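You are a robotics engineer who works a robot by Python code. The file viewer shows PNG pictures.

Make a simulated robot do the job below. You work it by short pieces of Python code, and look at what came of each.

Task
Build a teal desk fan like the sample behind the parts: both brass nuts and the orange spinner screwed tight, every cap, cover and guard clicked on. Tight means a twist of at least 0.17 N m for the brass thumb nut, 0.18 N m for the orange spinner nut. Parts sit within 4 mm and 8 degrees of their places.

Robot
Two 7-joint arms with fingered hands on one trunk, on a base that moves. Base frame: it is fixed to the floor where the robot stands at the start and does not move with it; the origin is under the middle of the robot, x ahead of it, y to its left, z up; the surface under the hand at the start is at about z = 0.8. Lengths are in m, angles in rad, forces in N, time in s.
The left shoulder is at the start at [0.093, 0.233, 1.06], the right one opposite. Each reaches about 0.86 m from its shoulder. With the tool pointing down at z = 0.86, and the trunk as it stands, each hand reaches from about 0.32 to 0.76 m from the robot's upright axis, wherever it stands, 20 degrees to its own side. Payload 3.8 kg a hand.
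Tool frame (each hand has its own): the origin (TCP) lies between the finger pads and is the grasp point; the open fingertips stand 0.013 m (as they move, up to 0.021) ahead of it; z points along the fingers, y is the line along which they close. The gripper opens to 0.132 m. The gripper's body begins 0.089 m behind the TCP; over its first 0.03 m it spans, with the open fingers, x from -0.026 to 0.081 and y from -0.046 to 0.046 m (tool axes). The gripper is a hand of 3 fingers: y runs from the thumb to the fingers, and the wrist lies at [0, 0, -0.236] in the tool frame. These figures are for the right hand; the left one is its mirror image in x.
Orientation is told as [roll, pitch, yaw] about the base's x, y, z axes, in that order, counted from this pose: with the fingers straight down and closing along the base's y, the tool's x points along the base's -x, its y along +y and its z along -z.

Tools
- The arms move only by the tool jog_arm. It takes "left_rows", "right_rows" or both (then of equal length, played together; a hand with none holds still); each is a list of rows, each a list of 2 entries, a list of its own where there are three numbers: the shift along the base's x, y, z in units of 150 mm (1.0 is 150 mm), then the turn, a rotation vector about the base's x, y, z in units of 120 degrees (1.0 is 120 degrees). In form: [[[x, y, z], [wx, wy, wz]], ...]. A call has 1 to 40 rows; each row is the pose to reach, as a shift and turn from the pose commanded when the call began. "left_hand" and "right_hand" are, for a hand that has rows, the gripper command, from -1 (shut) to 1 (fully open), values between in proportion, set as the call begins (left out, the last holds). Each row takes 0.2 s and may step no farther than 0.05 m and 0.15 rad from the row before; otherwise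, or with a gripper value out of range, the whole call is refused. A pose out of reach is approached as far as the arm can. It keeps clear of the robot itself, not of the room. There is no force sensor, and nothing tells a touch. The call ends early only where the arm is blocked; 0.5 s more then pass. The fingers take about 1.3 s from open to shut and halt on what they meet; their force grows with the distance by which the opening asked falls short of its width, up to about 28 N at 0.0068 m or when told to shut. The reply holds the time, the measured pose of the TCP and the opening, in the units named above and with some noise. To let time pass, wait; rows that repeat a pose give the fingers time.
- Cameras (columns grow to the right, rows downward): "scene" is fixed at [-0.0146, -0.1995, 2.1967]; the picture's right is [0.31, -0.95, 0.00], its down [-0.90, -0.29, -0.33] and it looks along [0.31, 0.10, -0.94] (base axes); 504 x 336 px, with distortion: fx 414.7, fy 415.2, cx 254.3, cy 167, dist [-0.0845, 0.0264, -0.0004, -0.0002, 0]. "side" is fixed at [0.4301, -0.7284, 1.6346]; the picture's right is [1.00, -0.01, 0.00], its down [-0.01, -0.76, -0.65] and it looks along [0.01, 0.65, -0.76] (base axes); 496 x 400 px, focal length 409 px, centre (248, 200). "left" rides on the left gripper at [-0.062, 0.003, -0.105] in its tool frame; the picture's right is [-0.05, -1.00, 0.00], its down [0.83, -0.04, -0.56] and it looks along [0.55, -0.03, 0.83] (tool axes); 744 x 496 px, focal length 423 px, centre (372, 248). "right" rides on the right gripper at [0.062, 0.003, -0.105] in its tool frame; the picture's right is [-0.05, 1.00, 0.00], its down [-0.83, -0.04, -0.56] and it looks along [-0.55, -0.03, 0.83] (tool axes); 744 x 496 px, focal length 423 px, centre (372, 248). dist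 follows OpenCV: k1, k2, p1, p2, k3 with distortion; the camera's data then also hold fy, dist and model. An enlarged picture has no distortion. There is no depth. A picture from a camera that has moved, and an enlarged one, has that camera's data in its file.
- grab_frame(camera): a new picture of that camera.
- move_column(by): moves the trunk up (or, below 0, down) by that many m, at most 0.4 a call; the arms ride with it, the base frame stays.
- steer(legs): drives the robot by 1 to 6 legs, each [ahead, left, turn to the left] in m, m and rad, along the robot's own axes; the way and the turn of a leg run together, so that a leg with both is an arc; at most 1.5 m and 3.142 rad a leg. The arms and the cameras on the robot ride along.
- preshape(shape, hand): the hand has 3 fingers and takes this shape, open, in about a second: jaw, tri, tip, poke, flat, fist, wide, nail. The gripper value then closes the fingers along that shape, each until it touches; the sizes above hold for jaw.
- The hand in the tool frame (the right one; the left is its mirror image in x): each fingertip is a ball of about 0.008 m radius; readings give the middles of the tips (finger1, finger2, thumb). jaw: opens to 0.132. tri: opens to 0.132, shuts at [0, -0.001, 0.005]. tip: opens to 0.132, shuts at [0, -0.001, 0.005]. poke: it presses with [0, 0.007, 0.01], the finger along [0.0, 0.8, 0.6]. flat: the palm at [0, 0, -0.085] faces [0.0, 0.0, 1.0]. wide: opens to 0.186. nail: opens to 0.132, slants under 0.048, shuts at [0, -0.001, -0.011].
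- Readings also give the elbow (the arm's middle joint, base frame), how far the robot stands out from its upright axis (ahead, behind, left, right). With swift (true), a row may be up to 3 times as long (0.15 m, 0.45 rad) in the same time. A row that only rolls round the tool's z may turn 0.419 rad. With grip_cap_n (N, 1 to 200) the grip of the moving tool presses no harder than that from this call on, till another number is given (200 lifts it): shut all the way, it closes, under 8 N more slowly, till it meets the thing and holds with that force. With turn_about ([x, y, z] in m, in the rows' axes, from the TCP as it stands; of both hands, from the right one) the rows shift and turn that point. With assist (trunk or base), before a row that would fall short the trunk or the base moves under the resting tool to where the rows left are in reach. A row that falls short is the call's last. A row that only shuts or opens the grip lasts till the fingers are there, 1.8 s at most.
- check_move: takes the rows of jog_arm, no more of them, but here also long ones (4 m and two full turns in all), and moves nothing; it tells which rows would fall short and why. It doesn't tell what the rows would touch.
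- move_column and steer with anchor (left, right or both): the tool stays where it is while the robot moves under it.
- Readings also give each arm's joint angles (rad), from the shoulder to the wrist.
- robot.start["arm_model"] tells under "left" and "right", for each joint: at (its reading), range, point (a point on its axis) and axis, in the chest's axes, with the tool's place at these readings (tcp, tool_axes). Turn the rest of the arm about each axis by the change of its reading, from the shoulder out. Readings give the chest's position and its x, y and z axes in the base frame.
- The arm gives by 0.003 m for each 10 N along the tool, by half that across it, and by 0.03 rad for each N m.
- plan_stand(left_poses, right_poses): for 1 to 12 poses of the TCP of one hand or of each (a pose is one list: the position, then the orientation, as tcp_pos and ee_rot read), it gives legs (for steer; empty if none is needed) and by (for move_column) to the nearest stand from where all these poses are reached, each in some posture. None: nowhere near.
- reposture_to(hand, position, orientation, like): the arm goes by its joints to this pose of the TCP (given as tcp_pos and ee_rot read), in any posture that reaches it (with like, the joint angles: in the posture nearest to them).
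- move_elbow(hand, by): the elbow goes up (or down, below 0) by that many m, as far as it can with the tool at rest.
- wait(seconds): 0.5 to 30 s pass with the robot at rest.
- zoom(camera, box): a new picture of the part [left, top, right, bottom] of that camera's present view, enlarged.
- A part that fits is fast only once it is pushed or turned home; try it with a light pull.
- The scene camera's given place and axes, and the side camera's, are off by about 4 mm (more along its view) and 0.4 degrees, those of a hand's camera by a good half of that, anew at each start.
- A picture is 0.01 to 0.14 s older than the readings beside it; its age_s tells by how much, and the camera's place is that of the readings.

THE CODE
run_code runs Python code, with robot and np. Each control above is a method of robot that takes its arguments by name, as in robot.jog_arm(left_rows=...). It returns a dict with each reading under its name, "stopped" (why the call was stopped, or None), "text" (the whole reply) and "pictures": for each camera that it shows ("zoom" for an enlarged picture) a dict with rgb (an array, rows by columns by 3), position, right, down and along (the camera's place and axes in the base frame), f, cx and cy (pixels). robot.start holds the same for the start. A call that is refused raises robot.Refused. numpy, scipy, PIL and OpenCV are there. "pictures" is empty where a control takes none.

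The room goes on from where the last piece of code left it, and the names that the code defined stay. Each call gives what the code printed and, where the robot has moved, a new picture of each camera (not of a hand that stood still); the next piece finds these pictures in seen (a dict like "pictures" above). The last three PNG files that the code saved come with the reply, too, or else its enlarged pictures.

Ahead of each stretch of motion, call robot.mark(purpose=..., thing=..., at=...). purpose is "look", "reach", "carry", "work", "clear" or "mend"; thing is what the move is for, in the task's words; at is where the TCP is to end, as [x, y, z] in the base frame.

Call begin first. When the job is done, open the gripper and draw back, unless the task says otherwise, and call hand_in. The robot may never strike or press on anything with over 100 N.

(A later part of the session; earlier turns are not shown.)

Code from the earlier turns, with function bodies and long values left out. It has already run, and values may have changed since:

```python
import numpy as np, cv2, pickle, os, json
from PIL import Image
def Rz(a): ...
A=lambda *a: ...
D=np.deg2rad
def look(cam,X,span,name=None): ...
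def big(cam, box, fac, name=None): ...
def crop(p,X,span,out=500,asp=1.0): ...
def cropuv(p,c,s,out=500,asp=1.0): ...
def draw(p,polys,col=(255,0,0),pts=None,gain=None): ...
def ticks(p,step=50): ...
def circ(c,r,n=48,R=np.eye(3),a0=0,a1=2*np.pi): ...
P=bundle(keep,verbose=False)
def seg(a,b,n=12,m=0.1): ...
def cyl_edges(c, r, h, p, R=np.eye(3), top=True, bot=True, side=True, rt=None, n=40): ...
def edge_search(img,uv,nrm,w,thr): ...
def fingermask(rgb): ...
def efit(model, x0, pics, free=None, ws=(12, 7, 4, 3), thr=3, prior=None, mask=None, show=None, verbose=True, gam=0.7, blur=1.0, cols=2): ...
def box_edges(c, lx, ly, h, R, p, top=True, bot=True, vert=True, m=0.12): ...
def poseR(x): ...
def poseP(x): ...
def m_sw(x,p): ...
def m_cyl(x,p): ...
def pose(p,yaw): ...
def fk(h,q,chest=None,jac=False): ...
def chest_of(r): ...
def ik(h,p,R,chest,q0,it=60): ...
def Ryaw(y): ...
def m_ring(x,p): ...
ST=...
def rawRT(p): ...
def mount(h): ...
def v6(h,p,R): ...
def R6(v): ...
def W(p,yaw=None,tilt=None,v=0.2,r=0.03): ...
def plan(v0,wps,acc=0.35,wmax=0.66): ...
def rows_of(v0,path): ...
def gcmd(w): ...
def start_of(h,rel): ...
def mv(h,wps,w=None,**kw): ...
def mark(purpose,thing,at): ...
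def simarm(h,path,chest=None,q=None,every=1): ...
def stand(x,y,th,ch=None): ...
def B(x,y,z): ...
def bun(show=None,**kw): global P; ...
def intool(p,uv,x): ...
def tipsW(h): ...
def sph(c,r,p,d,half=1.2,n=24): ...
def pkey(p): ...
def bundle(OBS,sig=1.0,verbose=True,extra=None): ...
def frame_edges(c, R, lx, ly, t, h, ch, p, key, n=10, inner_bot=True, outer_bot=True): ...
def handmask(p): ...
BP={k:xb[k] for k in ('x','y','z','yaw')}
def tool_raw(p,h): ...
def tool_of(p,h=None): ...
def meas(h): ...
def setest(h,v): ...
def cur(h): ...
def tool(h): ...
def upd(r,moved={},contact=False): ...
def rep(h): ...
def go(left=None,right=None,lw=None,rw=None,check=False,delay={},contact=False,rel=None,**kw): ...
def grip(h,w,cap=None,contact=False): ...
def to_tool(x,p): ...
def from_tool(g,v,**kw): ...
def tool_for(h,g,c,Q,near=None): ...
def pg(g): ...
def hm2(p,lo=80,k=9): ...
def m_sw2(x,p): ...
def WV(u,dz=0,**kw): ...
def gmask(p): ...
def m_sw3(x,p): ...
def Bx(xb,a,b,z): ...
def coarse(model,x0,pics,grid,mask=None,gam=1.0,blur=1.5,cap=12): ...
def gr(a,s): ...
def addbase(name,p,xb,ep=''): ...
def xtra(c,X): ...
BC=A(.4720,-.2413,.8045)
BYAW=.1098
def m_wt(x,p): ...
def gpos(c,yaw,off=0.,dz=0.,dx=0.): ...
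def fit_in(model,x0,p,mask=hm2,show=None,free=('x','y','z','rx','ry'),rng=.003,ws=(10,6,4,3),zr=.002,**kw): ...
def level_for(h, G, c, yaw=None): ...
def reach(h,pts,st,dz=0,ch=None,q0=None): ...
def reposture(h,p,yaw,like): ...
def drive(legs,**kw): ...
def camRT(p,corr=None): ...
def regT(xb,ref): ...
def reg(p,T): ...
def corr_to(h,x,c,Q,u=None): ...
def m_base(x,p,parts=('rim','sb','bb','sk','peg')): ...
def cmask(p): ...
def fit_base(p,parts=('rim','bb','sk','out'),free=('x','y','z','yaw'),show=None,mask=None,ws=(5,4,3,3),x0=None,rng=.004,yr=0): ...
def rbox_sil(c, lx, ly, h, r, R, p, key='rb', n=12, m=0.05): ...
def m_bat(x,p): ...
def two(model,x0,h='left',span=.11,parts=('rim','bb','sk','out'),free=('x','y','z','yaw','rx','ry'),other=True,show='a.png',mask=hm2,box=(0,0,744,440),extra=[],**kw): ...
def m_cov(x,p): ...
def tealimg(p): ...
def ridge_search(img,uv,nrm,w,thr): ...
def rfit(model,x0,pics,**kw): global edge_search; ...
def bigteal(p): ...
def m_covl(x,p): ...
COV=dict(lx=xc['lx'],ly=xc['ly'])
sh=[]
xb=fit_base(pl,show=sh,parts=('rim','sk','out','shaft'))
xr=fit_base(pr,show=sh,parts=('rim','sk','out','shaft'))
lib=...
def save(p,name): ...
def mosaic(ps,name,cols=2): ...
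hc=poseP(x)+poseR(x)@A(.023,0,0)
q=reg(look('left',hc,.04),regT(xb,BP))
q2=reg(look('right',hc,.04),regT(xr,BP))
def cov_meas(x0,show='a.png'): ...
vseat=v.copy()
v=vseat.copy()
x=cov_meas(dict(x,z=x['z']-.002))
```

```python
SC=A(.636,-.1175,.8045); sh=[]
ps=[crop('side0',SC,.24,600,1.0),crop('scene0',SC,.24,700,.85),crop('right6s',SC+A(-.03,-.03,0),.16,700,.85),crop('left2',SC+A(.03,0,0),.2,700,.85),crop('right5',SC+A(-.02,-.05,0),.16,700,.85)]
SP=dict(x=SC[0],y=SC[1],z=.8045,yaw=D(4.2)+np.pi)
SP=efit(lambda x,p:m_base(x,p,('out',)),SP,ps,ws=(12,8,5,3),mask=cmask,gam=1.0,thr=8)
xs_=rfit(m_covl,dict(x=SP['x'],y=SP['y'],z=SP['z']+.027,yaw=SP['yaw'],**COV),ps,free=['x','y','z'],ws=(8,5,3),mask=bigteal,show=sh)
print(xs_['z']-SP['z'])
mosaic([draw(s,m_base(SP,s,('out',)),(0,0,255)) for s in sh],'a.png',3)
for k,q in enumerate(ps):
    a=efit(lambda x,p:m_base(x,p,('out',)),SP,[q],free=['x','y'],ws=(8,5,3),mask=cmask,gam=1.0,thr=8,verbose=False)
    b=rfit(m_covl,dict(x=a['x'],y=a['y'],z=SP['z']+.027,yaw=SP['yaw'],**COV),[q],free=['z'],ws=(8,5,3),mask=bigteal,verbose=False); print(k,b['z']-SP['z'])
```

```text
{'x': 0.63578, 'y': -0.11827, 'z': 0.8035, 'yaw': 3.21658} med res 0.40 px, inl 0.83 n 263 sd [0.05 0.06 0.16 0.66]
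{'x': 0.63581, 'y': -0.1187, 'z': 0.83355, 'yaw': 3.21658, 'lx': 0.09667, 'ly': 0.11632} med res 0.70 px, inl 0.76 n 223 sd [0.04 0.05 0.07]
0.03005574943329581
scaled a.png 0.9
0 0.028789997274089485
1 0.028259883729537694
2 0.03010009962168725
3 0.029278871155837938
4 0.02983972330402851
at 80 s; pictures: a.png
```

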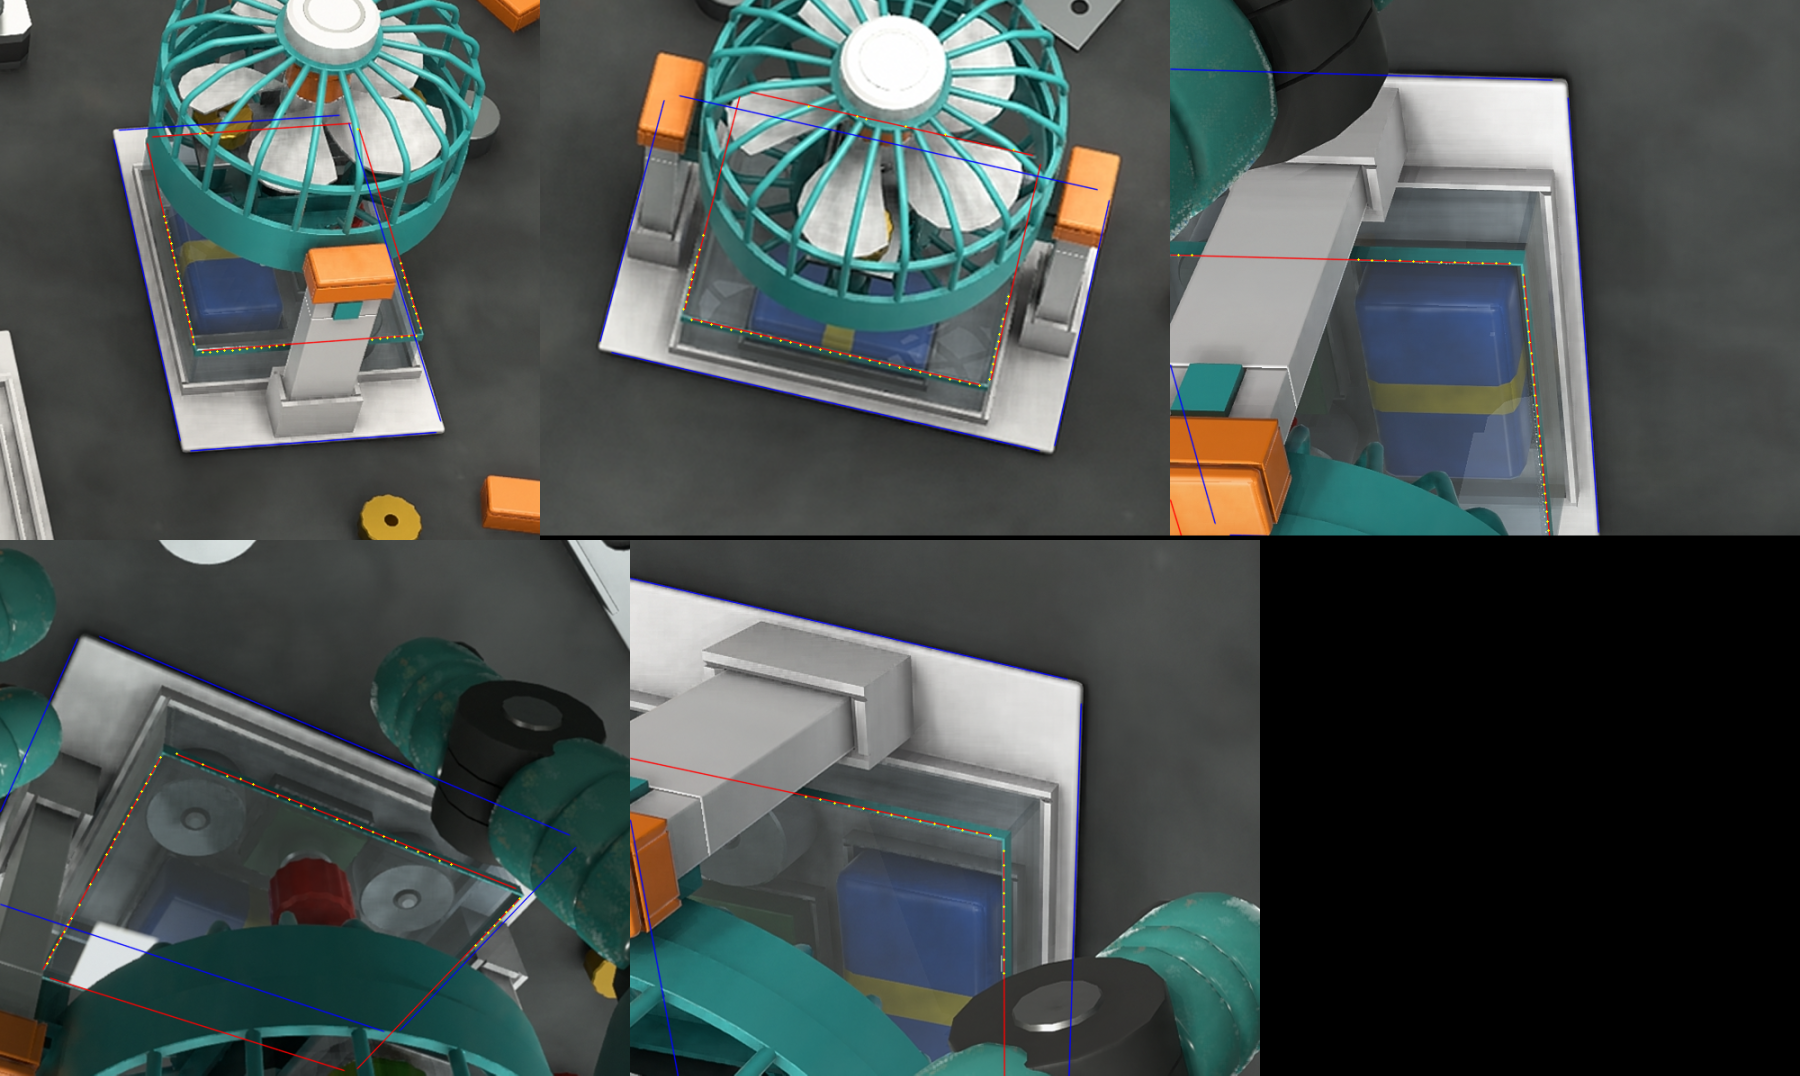

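```python
v=cur('left'); v[2]=0.8285; v[3:]=ST['cmd']['left'][3:]
mark('work','clear cover',v)
mv('left',[WV(v,v=.02)],contact=True)
pr=look('right',BC,.24); xr=fit_base(pr,parts=('sk','out','shaft'),x0=dict(BP,z=BP['z']+.001))
pl=big('left',[0,0,744,440],1.5); xb=fit_base(pl,parts=('sk','out','shaft'),x0=dict(BP,z=BP['z']+.001))
x1=rfit(m_covl,dict(x,z=x['z']+.002),[pl],free=['x','y','z','yaw','rx','ry'],ws=(14,8,5,3),mask=bigteal,show='a.png'); pg(to_tool(x1,pl)); print('height over floor',x1['z']-xb['z'])
```

```text
t 81.6 left p [ 0.4719 -0.2397  0.8274] yaw 96.59 tilt [0.65 0.29] | meas-cmd mm [ 0.7  0.7 -1.1] deg [-0.07  0.    0.16] | w 0.084 tips [[-0.0122, 0.0506, 0.0045], [0.0124, 0.0517, 0.0046], [0.0001, -0.0549, 0.004]] q [2.421, 0.346, -1.663, 1.606, -1.23, 1.236, 1.993]
{'x': 0.47348, 'y': -0.24122, 'z': 0.80818, 'yaw': 0.11394} med res 0.56 px, inl 0.93 n 115 sd [0.15 0.39 0.46 0.99]
  base - BP mm [1.48 0.08 3.68 4.14]
{'x': 0.47363, 'y': -0.24147, 'z': 0.80756, 'yaw': 0.10659} med res 0.50 px, inl 0.80 n 110 sd [0.04 0.11 0.12 1.16]
  base - BP mm [ 1.63 -0.17  3.06 -3.21]
{'x': 0.47364, 'y': -0.2412, 'z': 0.83527, 'yaw': -3.02924, 'rx': 0.01138, 'ry': -0.00043, 'lx': 0.09667, 'ly': 0.11632} med res 0.20 px, inl 0.99 n 94 sd [0.06 0.03 0.06 0.96 1.02 2.38]
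in hand mm [ 1.63 -1.55 -7.87] axis tilt deg [-0.04  0.31] x-axis [-0.0027  1.      0.0055]
height over floor 0.027711868669552886
at 82 s; pictures: scene, left, side, a.png
```

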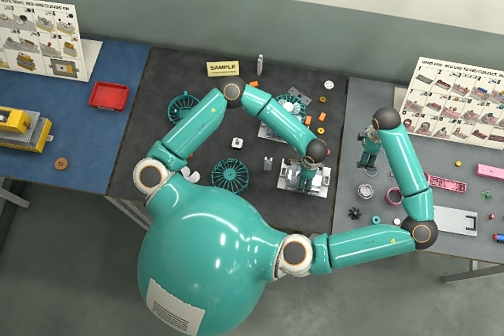

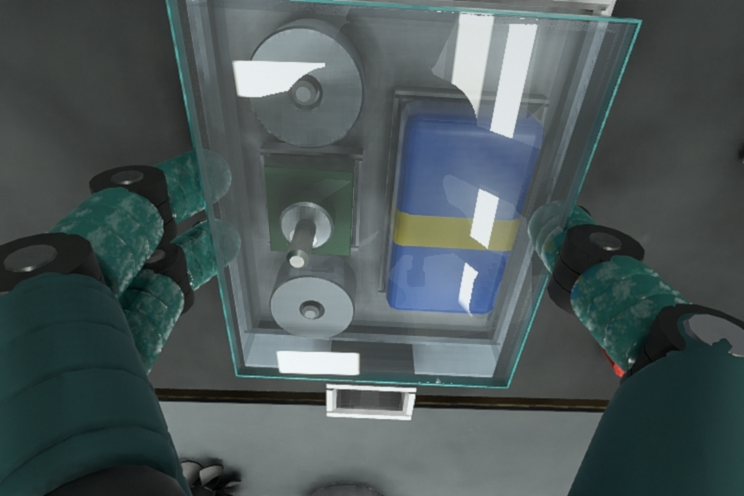

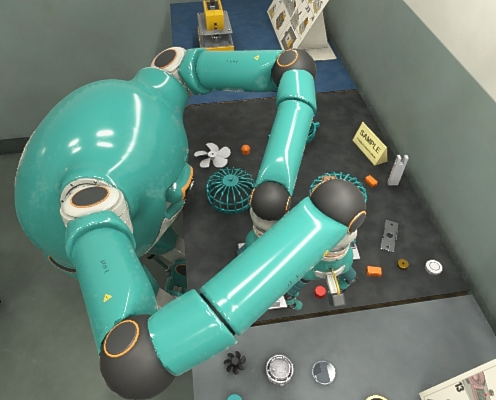

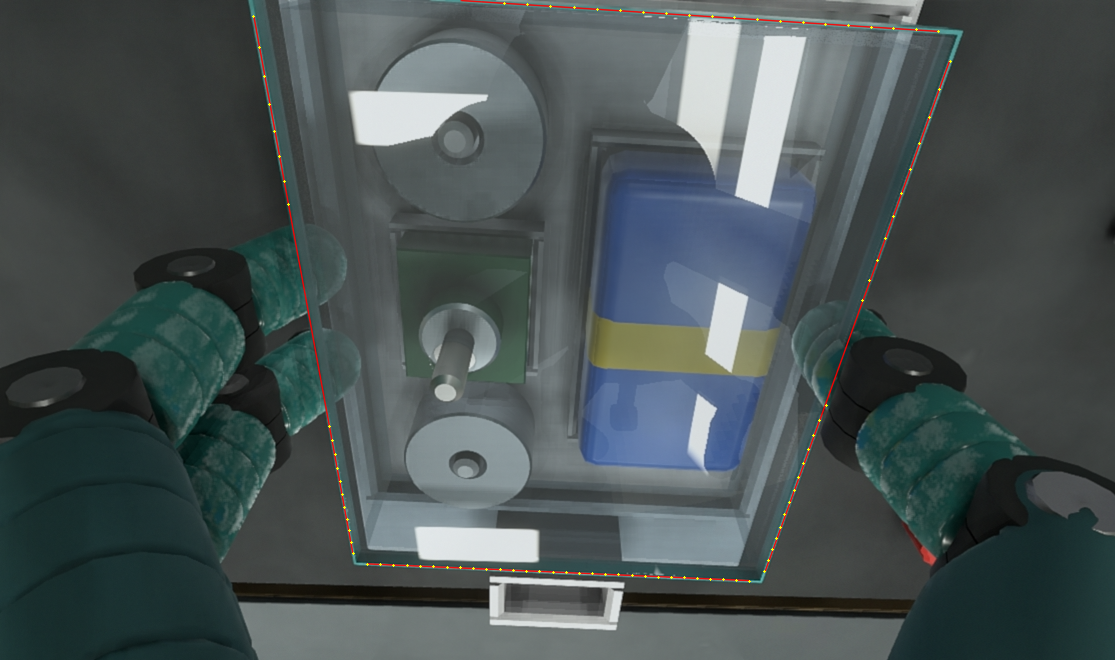

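```python
v=ST['cmd']['left'].copy(); v[2]=0.8232
mark('work','clear cover',v)
mv('left',[WV(v,v=.02)],contact=True)
mark('clear','clear cover',v)
grip('left',0.112,contact=True)
ST['con']['left']=False
def m_post(x,p,fork=True):
    R=poseR(x); c=poseP(x); g=lambda k: x.get(k,PD[k])   # c: bottom centre
    o=box_edges(c+R[:,2]*g('hb'),g('lx'),g('ly'),g('hb'),R,p,top=False,vert=False,key='pb',m=.08)
    L=np.array([[-1,-1,0],[1,-1,0],[1,1,0],[-1,1,0]])*A(g('lx')/2,g('ly')/2,0); vis=p['_vis']['pb']
    o+=[seg(c+R@L[i],c+R@(L[i]+A(0,0,g('hb')+.018)),30,.03) for i in range(4) if vis[i] or vis[i-1]]
    o+=[seg(c+R@(L[i]+A(0,0,g('hb'))),c+R@(L[(i+1)%4]+A(0,0,g('hb'))),8,.1) for i in range(4) if vis[i] and x.get('seam',0)]
    return o
PD=dict(lx=.026,ly=.012,hb=.079)
sh=[]; X=A(.466,-.107,.85)
ps=[crop(n,X,.12,500) for n in ['side0','right5','left1','scene0']]
xp1=efit(m_post,dict(x=.4663,y=-.1068,z=.8003,yaw=D(99.5),lx=.026,ly=.012),ps,ws=(10,6,4,3),show=sh,gam=1)
X=A(.835,.041,.85); ps=[crop(n,X,.12,500) for n in ['side0','scene0']]
xp2=efit(m_post,dict(x=.8350,y=.0418,z=.8003,yaw=D(0),lx=.026,ly=.012),ps,free=['x','y','z','yaw'],ws=(10,6,4,3),show=sh,gam=1)
X=P['knob']; ps=[crop('right0',X,.05,500),look('right',X,.05)]
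xk=efit(m_cyl,dict(x=X[0],y=X[1],z=X[2],r=.0118,h=.0135),ps,show=sh,mask=hm2)
mosaic([cropuv(s,(s['rgb'].shape[1]/2,s['rgb'].shape[0]/2),.9,450) for s in sh],'a.png',4)
```

```text
t 82.4 left p [ 0.4717 -0.2401  0.8245] yaw 96.68 tilt [0.46 0.26] | meas-cmd mm [0.6 0.4 1.3] deg [ 0.02 -0.19  0.13] | w 0.084 tips [[-0.0122, 0.0506, 0.0045], [0.0124, 0.0517, 0.0046], [0.0001, -0.0549, 0.004]] q [2.416, 0.344, -1.667, 1.606, -1.237, 1.229, 1.995]
t 84.0 left p [ 0.4718 -0.2402  0.8237] yaw 96.71 tilt [0.57 0.33] | meas-cmd mm [0.6 0.2 0.5] deg [ 0.04 -0.08  0.2 ] | w 0.112 tips [[-0.0122, 0.0638, 0.0046], [0.0116, 0.0644, 0.0049], [-0.0002, -0.0657, 0.0043]] q [2.414, 0.342, -1.667, 1.604, -1.237, 1.23, 1.995]
{'x': 0.4663, 'y': -0.10661, 'z': 0.80108, 'yaw': 1.75926, 'lx': 0.02598, 'ly': 0.01202} med res 0.41 px, inl 0.92 n 330 sd [0.03 0.04 0.14 2.66 0.08 0.05]
{'x': 0.83484, 'y': 0.0412, 'z': 0.80051, 'yaw': -0.00179, 'lx': 0.026, 'ly': 0.012} med res 0.40 px, inl 0.94 n 228 sd [0.05 0.06 0.12 3.23]
{'x': 0.59093, 'y': -0.2913, 'z': 0.81398, 'r': 0.01178, 'h': 0.01357} med res 0.94 px, inl 0.64 n 128 sd [0.03 0.03 0.05 0.02 0.1 ]
at 84 s; pictures: scene, left, side, a.png
```

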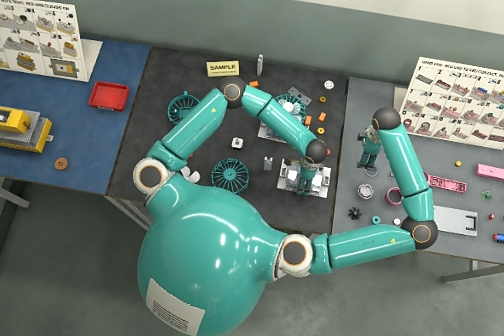

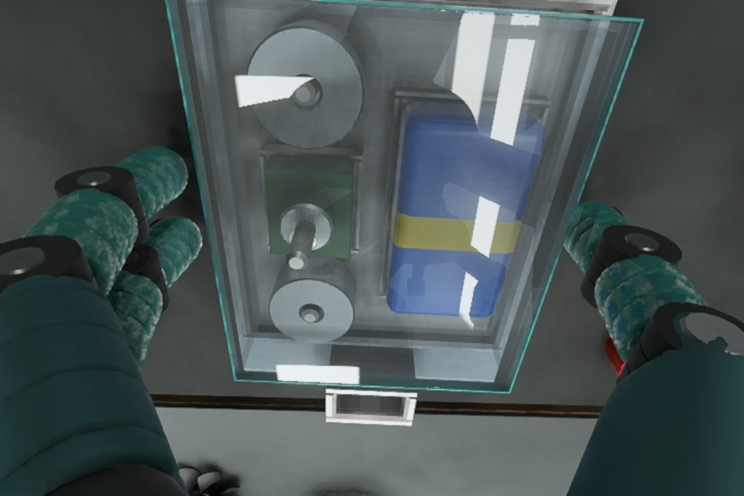

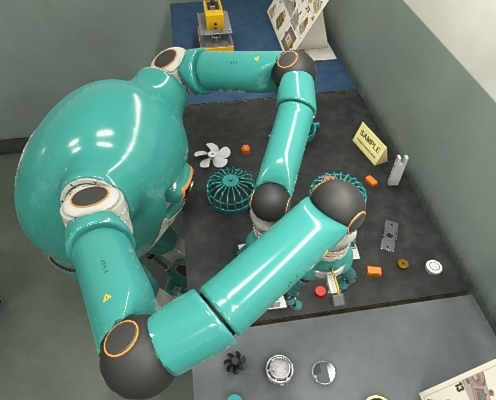

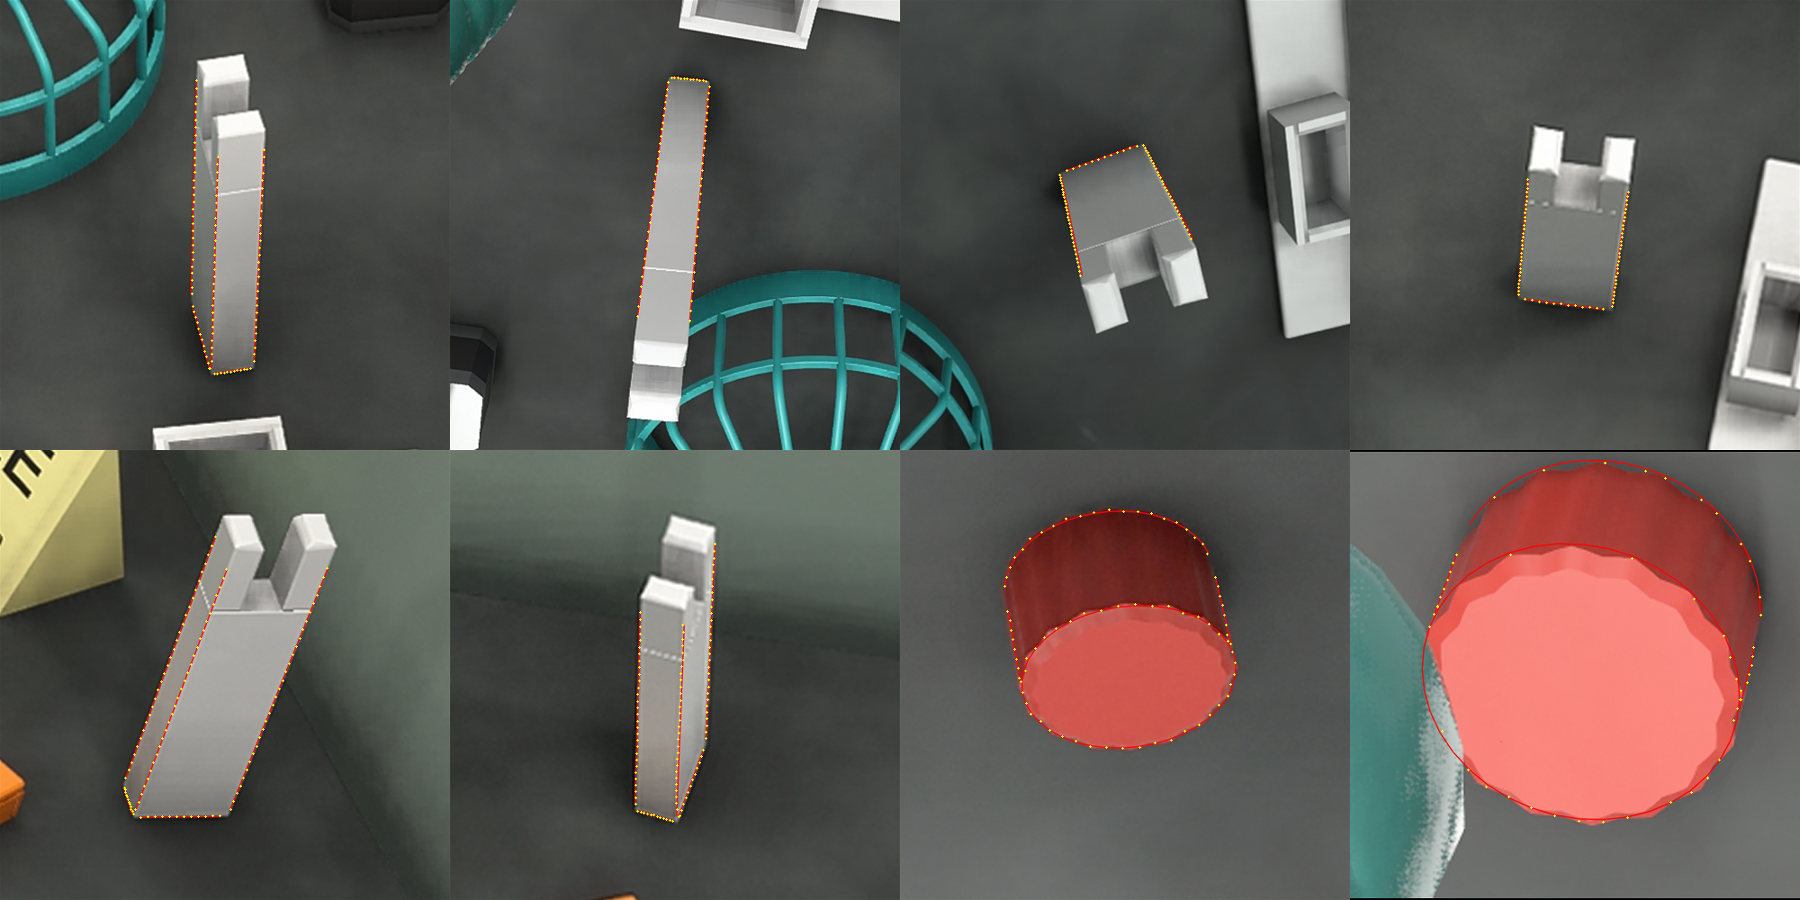

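```python
c=cur('left'); p2=A(xp2['x'],xp2['y'],.873); LEAN=(0,-D(12))
wl=[W(c[:3]+A(0,0,.15),tilt=(0,0),r=.04),W((.48,.05,.985),D(125),r=.07,v=.22),W(p2+A(-.005,0,.085),D(180),LEAN,v=.2)]
ykn=D(65); gk=gpos(A(.5914,-.2913,.8143),ykn,.0015,.0003)
wr=[W(gk+A(0,0,.07),ykn,(0,0),v=.2),W(gk,v=.06)]
pa=go(left=wl,right=wr,delay={'right':8},check=True)
simarm('right',np.array([np.r_[B(-.023,0,.85),ykn,0,0],np.r_[.4663,-.1066,.873,D(100.8),0,0],np.r_[B(0,-.076,.88),D(6),0,0]]))
mark('reach','red knob',gk)
go(left=wl,right=wr,delay={'right':8},rw=.042)
grip('right',0,cap=20)
def m_kn(x,p):
    R=poseR(x); c=poseP(x); g=lambda k,d: x.get(k,d)
    return cyl_edges(c-R[:,2]*.0008,g('r',.01175),g('h',.0132),p,R,top=False,side=False,n=64)+[circ(c,g('rt',.0110),64,R)]
p=look('right',cur('right')[:3],.06)
x=fit_in(m_kn,dict(x=.5914,y=-.2913,z=.8143,rx=0,ry=0,yaw=0,r=.01175,rt=.011),p,free=('x','y','r','rt'),zr=0,show='a.png',ws=(12,8,6)); G=to_tool(x,p); pg(G)
save(ticks(big('left',[150,0,600,400],2,'left6'),100),'b.png')
```

```text
22 rows: every row is in reach
left fingertips at the last pose, as now bent (base frame): [[0.819, -0.022, 0.951], [0.843, -0.022, 0.956], [0.831, 0.107, 0.954]]
right fingertips at the last pose, as now bent (base frame): [[0.557, -0.289, 0.808], [0.567, -0.267, 0.808], [0.622, -0.306, 0.809]]
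[ 0.449 -0.244  0.85 ] 65 [ 2.09  1.26 -1.4   2.37  1.73 -1.43 -1.34] err 0.0000 0.000 [ 0.36 -0.53  1.12]
[ 0.466 -0.107  0.873] 101 [ 2.23  0.79 -1.38  2.14  1.78 -1.46 -1.71] err 0.0000 0.000 [ 0.45 -0.4   1.14]
[ 0.48  -0.317  0.88 ] 6 [ 2.17  1.46 -1.47  2.24  1.82 -1.45 -0.64] err 0.0000 0.000 [ 0.3  -0.56  1.14]
t 89.0 left p [0.8303 0.0411 0.958 ] yaw 179.95 tilt [  0.07 -11.98] | meas-cmd mm [ 0.8 -0.2 -0.1] deg [-0.08  0.11  0.04] | w 0.1123 tips [[-0.0122, 0.0638, 0.0046], [0.0116, 0.0644, 0.0049], [0.0004, -0.0649, 0.0052]] q [2.405, 0.976, -1.763, 1.117, -1.272, 1.417, 2.375]
t 89.0 right p [ 0.5933 -0.291   0.8142] yaw 64.95 tilt [ 0.08 -0.03] | meas-cmd mm [ 0.9  1.5 -0.7] deg [-0.08  0.13 -0.05] | w 0.0426 tips [[0.0118, 0.0293, 0.0052], [-0.0118, 0.0294, 0.0055], [-0.0001, -0.0296, 0.0042]] q [1.984, 1.136, -1.41, 1.819, 1.66, -1.442, -1.785]
t 90.1 right p [ 0.5933 -0.291   0.8142] yaw 64.95 tilt [ 0.08 -0.03] | meas-cmd mm [ 0.4  0.6 -0.2] deg [-0.09  0.04 -0.04] | w 0.021 tips [[0.0127, 0.0191, 0.0045], [-0.0121, 0.0182, 0.0049], [-0.0001, -0.0185, 0.004]] q [1.984, 1.136, -1.41, 1.82, 1.66, -1.442, -1.785]
{'x': 0.59106, 'y': -0.29183, 'z': 0.8143, 'rx': 0.0, 'ry': 0.0, 'yaw': 0.0, 'r': 0.01138, 'rt': 0.01157} med res 1.80 px, inl 0.45 n 93 sd [0.03 0.03 0.04 0.02]
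in hand mm [ 1.69  1.69 -0.11] axis tilt deg [-0.08  0.01] x-axis [-0.4234 -0.906   0.0005]
at 90 s; pictures: scene, right, left, side, a.png, b.png
```

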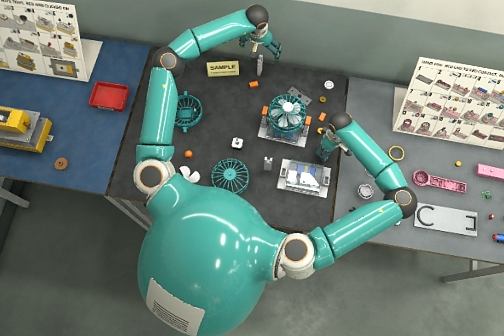

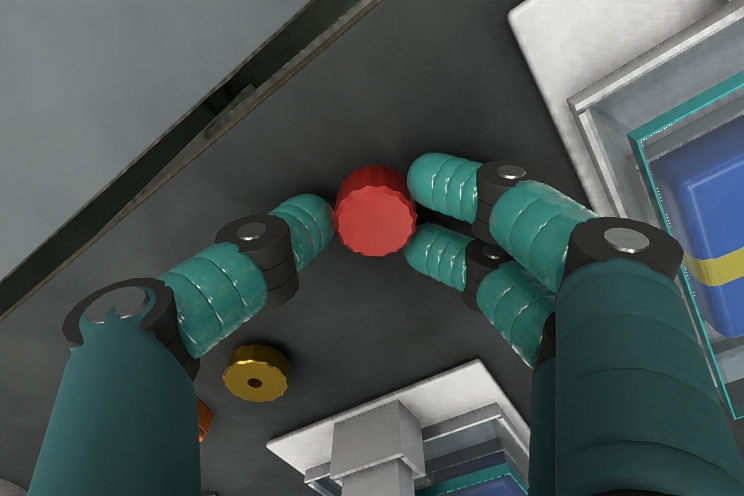

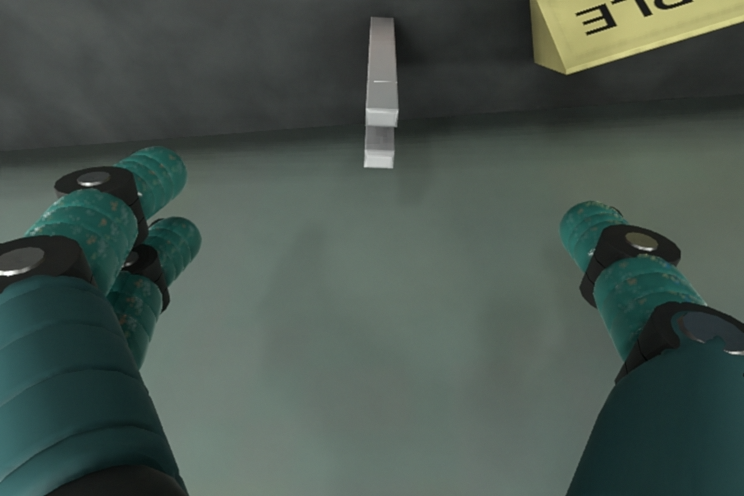

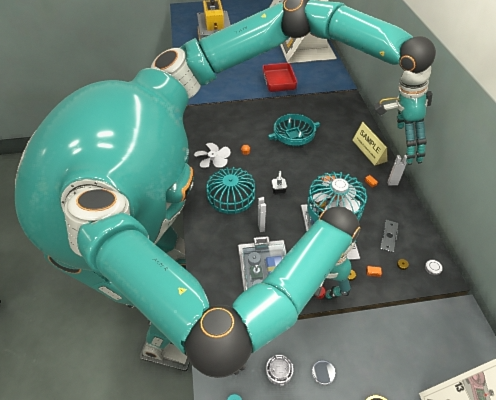

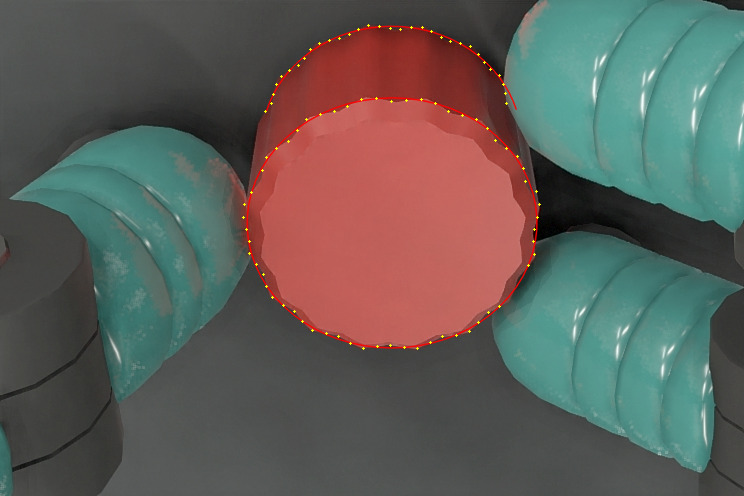

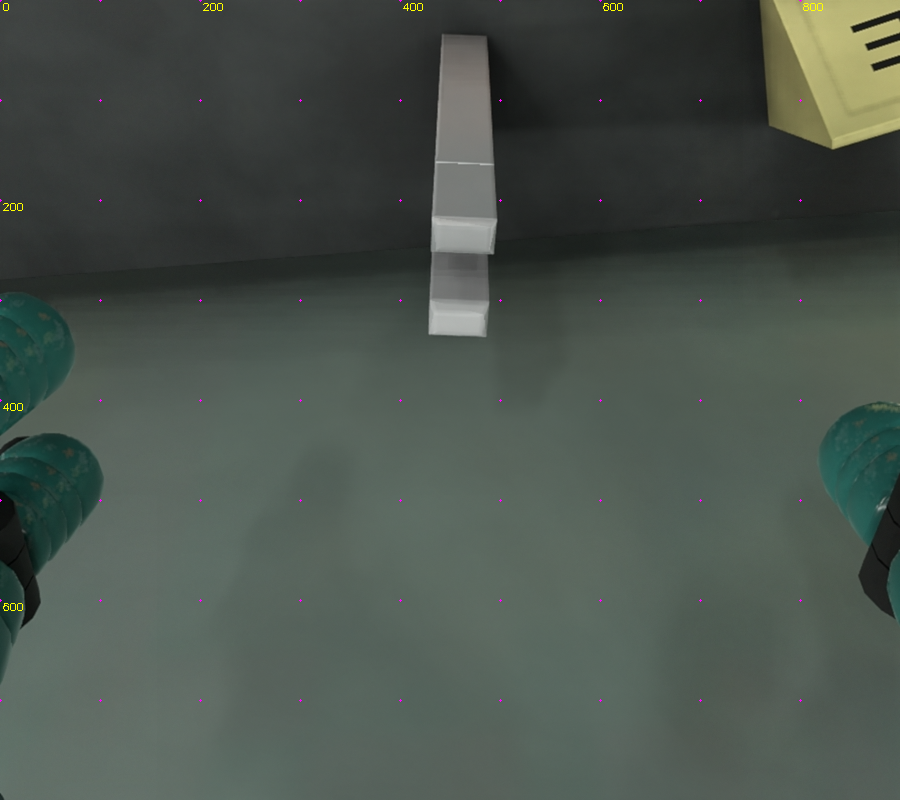

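```python
def m_kn(x,p):
    R=poseR(x); c=poseP(x); g=lambda k,d: x.get(k,d)
    return cyl_edges(c-R[:,2]*.001,g('r',.0115),g('h',.0125),p,R,side=False,n=96)
x=efit(m_kn,dict(x=x['x'],y=x['y'],z=.8145,rx=0,ry=0,yaw=0,r=.0115,h=.0125),[p],free=['x','y','r','h'],mask=hm2,ws=(14,10,8)); G=to_tool(x,p); pg(G); KN=dict(r=x['r'],h=x['h'])
c=cur('right'); v=np.r_[Bx(BP,-.023,0,.0376+.0145+.005)-R6(c)@G[0],ykn,0,0]
mark('carry','red knob',v)
mv('right',[W(c[:3]+A(0,0,.065),v=.15),WV(v,.022,r=.02),WV(v,v=.06)])
sh=[]; pb=big('right',[100,0,644,440],1.5,'right7'); xb=fit_base(pb,show=sh,parts=('rim','sk','out','shaft'),yr=.016)
p=look('right',cur('right')[:3],.06); x=fit_in(m_kn,from_tool(G,cur('right'),**KN),p,free=('x','y','z','rx','ry'),zr=0,show=sh,ws=(14,10,8)); pg(to_tool(x,p)); mosaic(sh,'a.png')
```

```text
{'x': 0.59128, 'y': -0.29139, 'z': 0.8145, 'rx': 0.0, 'ry': 0.0, 'yaw': 0.0, 'r': 0.01165, 'h': 0.01356} med res 1.74 px, inl 0.45 n 138 sd [0.02 0.03 0.02 0.11]
in hand mm [ 1.19  1.68 -0.31] axis tilt deg [-0.08  0.01] x-axis [-0.4234 -0.906   0.0005]
t 92.3 right p [ 0.4504 -0.2448  0.861 ] yaw 64.91 tilt [-0.04  0.03] | meas-cmd mm [-1.2 -2.3 -0.5] deg [-0.15 -0.06  0.06] | w 0.0157 tips [[0.0122, 0.0164, 0.0055], [-0.0122, 0.014, 0.0057], [0.0001, -0.015, 0.0034]] q [2.079, 1.269, -1.339, 2.367, 1.758, -1.473, -1.347]
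{'x': 0.47446, 'y': -0.23992, 'z': 0.80461, 'yaw': 0.10949} med res 0.32 px, inl 0.97 n 139 sd [0.06 0.07 0.09 0.76]
  base - BP mm [ 2.46  1.38  0.11 -0.31]
{'x': 0.44751, 'y': -0.24494, 'z': 0.86142, 'yaw': -0.00074, 'rx': -0.03291, 'ry': -0.03209, 'r': 0.01165, 'h': 0.01356} med res 1.97 px, inl 0.40 n 102 sd [0.07 0.08 0.18 3.46 5.62]
in hand mm [ 1.38  2.59 -0.44] axis tilt deg [-0.88  2.48] x-axis [-0.4236 -0.9053 -0.0327]
at 92 s; pictures: scene, right, side, a.png
```

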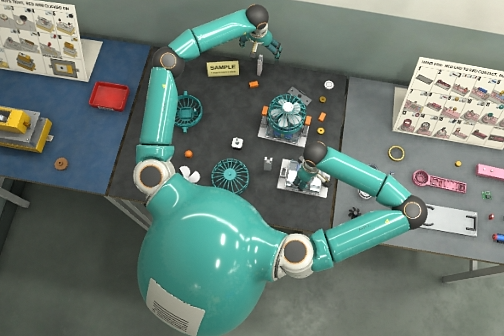

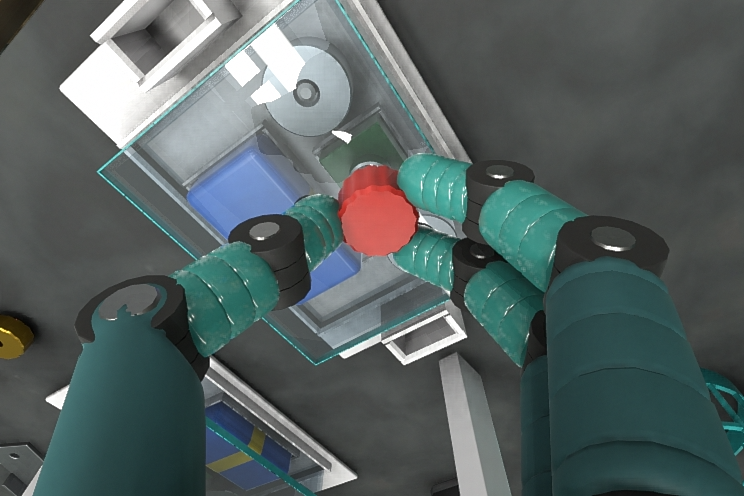

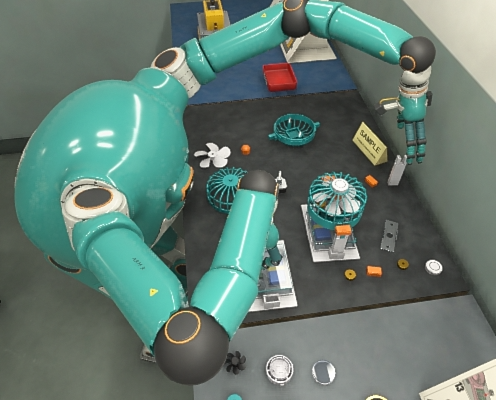

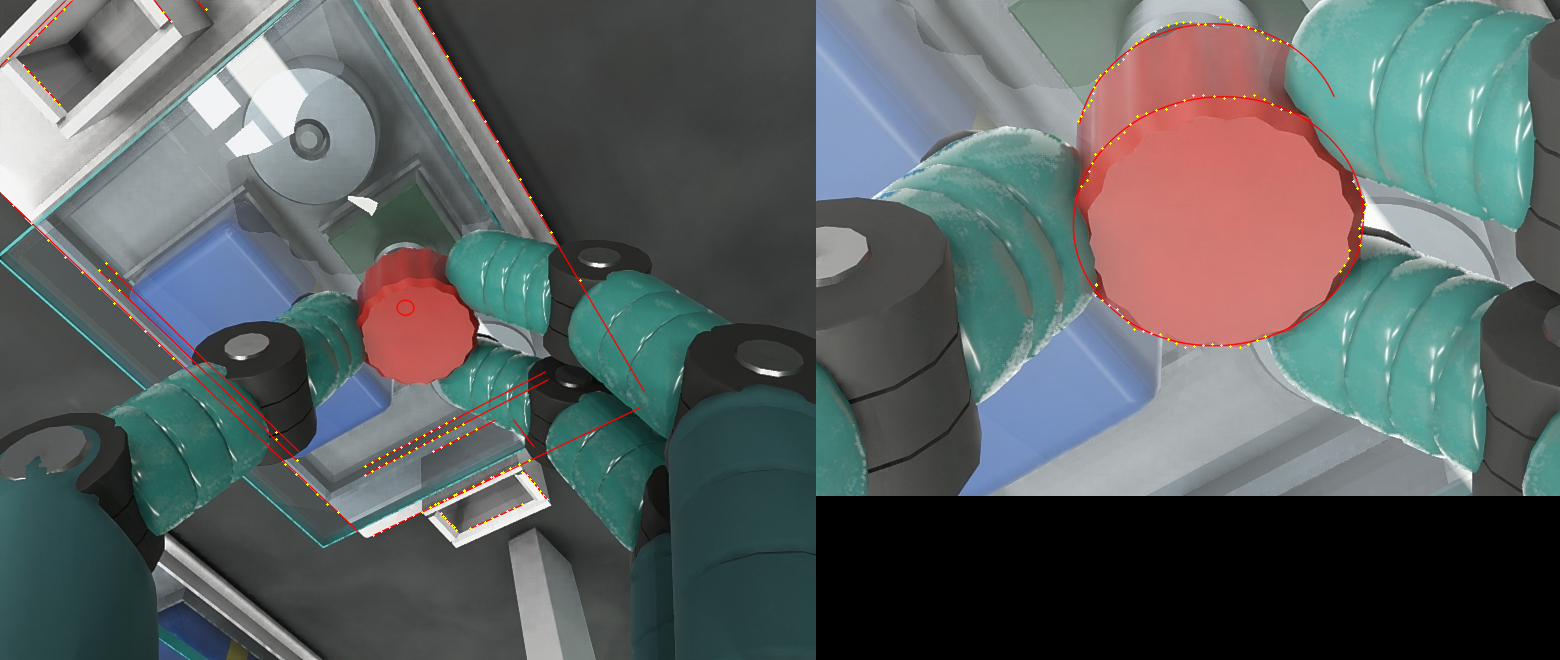

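```python
G=to_tool(x,p)
v=corr_to('right',x,Bx(xb,-.023,0,.0430),Rz(x['yaw'])); print(v); vseat=v.copy()
mark('carry','red knob',v)
mv('right',[WV(v,.012,v=.02,r=.0005),WV(v,v=.02)],contact=True)
def kn_meas():
    sh=[]; pb=big('right',[100,0,644,440],1.5); xb=fit_base(pb,show=sh,parts=('rim','sk','out'),x0=XB,rng=.003)
    p=look('right',cur('right')[:3],.06); x=fit_in(m_kn,from_tool(G,cur('right'),**KN),p,free=('x','y','z','rx','ry'),zr=.002,show=sh,ws=(14,10,8)); pg(to_tool(x,p)); mosaic(sh,'a.png')
    print('knob top - floor',(poseP(x)-Bx(xb,-.023,0,0))*1000); return x,xb
XB=dict(xb); x,xb=kn_meas()
```

```text
[ 0.4545 -0.2423  0.8471  1.1329  0.0323  0.0327]
t 93.8 right p [ 0.4539 -0.2416  0.8478] yaw 64.92 tilt [1.68 1.75] | meas-cmd mm [-0.6  0.7  0.7] deg [ 0.01 -0.17 -0.12] | w 0.0157 tips [[0.0122, 0.0164, 0.0055], [-0.0122, 0.014, 0.0057], [0.0001, -0.015, 0.0034]] q [2.039, 1.258, -1.346, 2.334, 1.752, -1.443, -1.382]
{'x': 0.47404, 'y': -0.24061, 'z': 0.80455, 'yaw': 0.11024} med res 0.30 px, inl 0.95 n 110 sd [0.05 0.2  0.2  1.1 ]
  base - BP mm [2.04 0.69 0.05 0.44]
{'x': 0.45123, 'y': -0.24151, 'z': 0.84789, 'yaw': -0.00062, 'rx': -0.01126, 'ry': -0.00672, 'r': 0.01165, 'h': 0.01356} med res 1.84 px, inl 0.44 n 102 sd [0.06 0.09 0.19 3.61 5.74]
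in hand mm [ 1.08  2.49 -0.01] axis tilt deg [-1.2   2.92] x-axis [-0.4237 -0.905  -0.0373]
knob top - floor [ 0.0555  1.6293 43.3451]
at 94 s; pictures: scene, right, side, a.png
```

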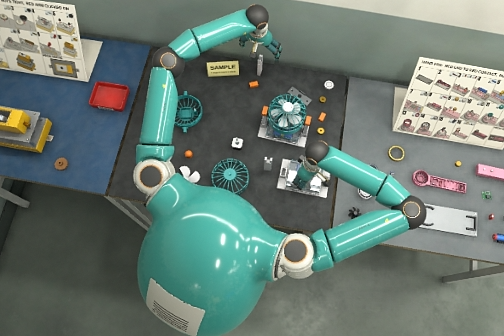

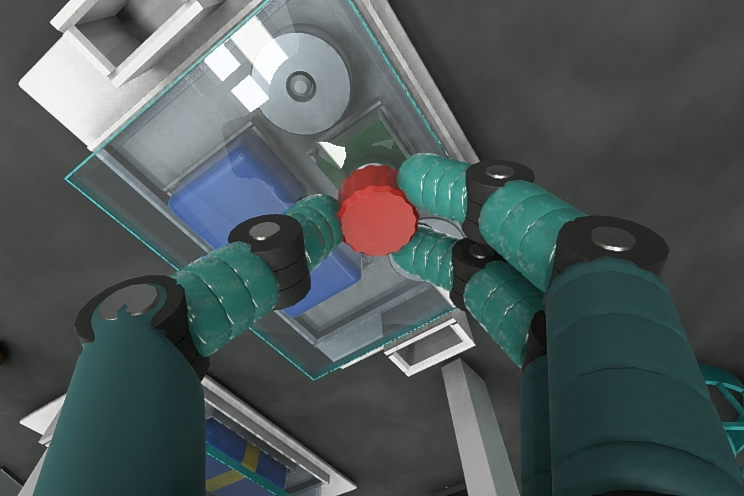

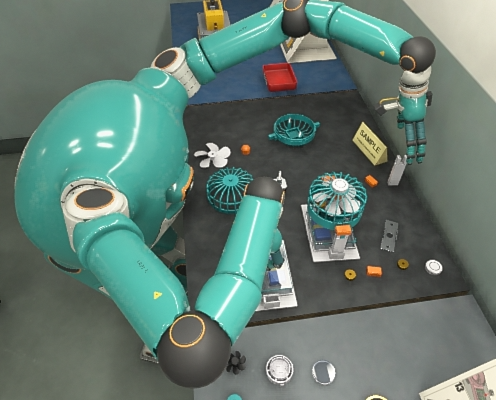

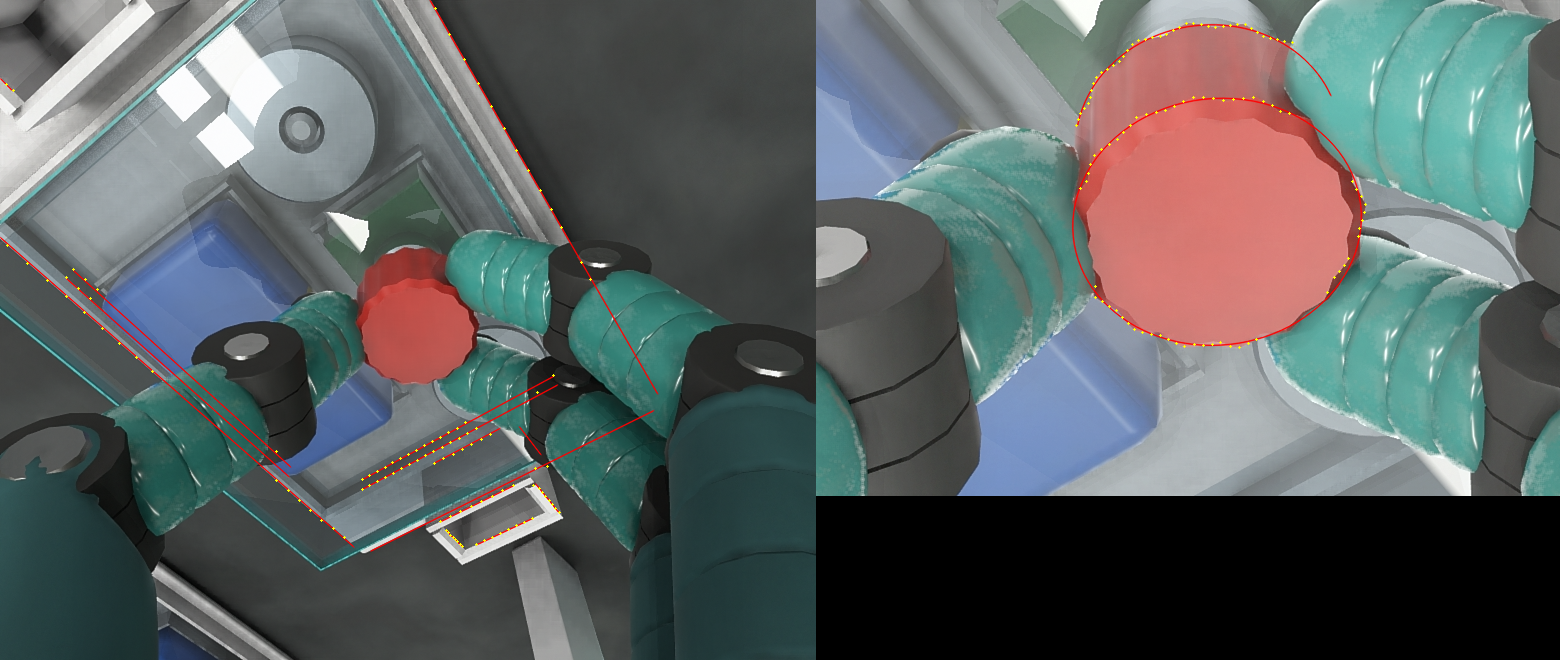

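```python
v=vseat.copy(); v[2]-=.007; v[:2]+=A(-.0003,-.0004)
mark('work','red knob',v)
mv('right',[WV(v,v=.015)],contact=True,grip_cap_n=28)
x,xb=kn_meas()
v[2]=cur('right')[2]+.004
mark('work','red knob',v)
mv('right',[WV(v,v=.02)],contact=True)
XB['z']+=.001; x,xb=kn_meas()
```

```text
t 94.7 right p [ 0.4546 -0.242   0.8464] yaw 64.94 tilt [1.55 1.27] | meas-cmd mm [0.4 0.7 6.3] deg [ 0.03 -0.29 -0.6 ] | w 0.0165 tips [[0.0122, 0.0164, 0.0055], [-0.0122, 0.014, 0.0057], [0.0004, -0.0144, 0.0026]] q [2.033, 1.258, -1.346, 2.337, 1.738, -1.442, -1.379]
{'x': 0.47342, 'y': -0.23685, 'z': 0.80498, 'yaw': 0.11142} med res 0.98 px, inl 0.59 n 113 sd [0.07 0.09 0.12 1.03]
  base - BP mm [1.42 4.45 0.48 1.62]
{'x': 0.45111, 'y': -0.24218, 'z': 0.84739, 'yaw': -0.00027, 'rx': -0.01672, 'ry': -0.01078, 'r': 0.01165, 'h': 0.01356} med res 1.43 px, inl 0.54 n 97 sd [0.06 0.1  0.19 4.   6.65]
in hand mm [ 1.64  3.1  -0.93] axis tilt deg [-1.47  2.78] x-axis [-0.4237 -0.9052 -0.033 ]
knob top - floor [ 0.5495 -2.7726 42.4091]
t 96.0 right p [ 0.4548 -0.2417  0.8505] yaw 65.04 tilt [1.64 1.74] | meas-cmd mm [0.6 0.9 0.1] deg [ 0.13 -0.21 -0.14] | w 0.0164 tips [[0.0122, 0.0164, 0.0055], [-0.0122, 0.014, 0.0057], [0.0004, -0.0144, 0.0026]] q [2.039, 1.26, -1.339, 2.332, 1.759, -1.45, -1.386]
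{'x': 0.47453, 'y': -0.24017, 'z': 0.80469, 'yaw': 0.11183} med res 0.29 px, inl 0.96 n 109 sd [0.05 0.17 0.17 0.9 ]
  base - BP mm [2.53 1.13 0.19 2.03]
{'x': 0.45132, 'y': -0.24198, 'z': 0.8515, 'yaw': 0.00151, 'rx': -0.01073, 'ry': -0.01275, 'r': 0.01165, 'h': 0.01356} med res 1.58 px, inl 0.46 n 99 sd [0.06 0.09 0.19 3.84 6.35]
in hand mm [ 1.71  3.1  -0.89] axis tilt deg [-1.    3.19] x-axis [-0.4238 -0.9048 -0.043 ]
knob top - floor [-0.3491  0.7594 46.8133]
at 96 s; pictures: scene, side, a.png
```

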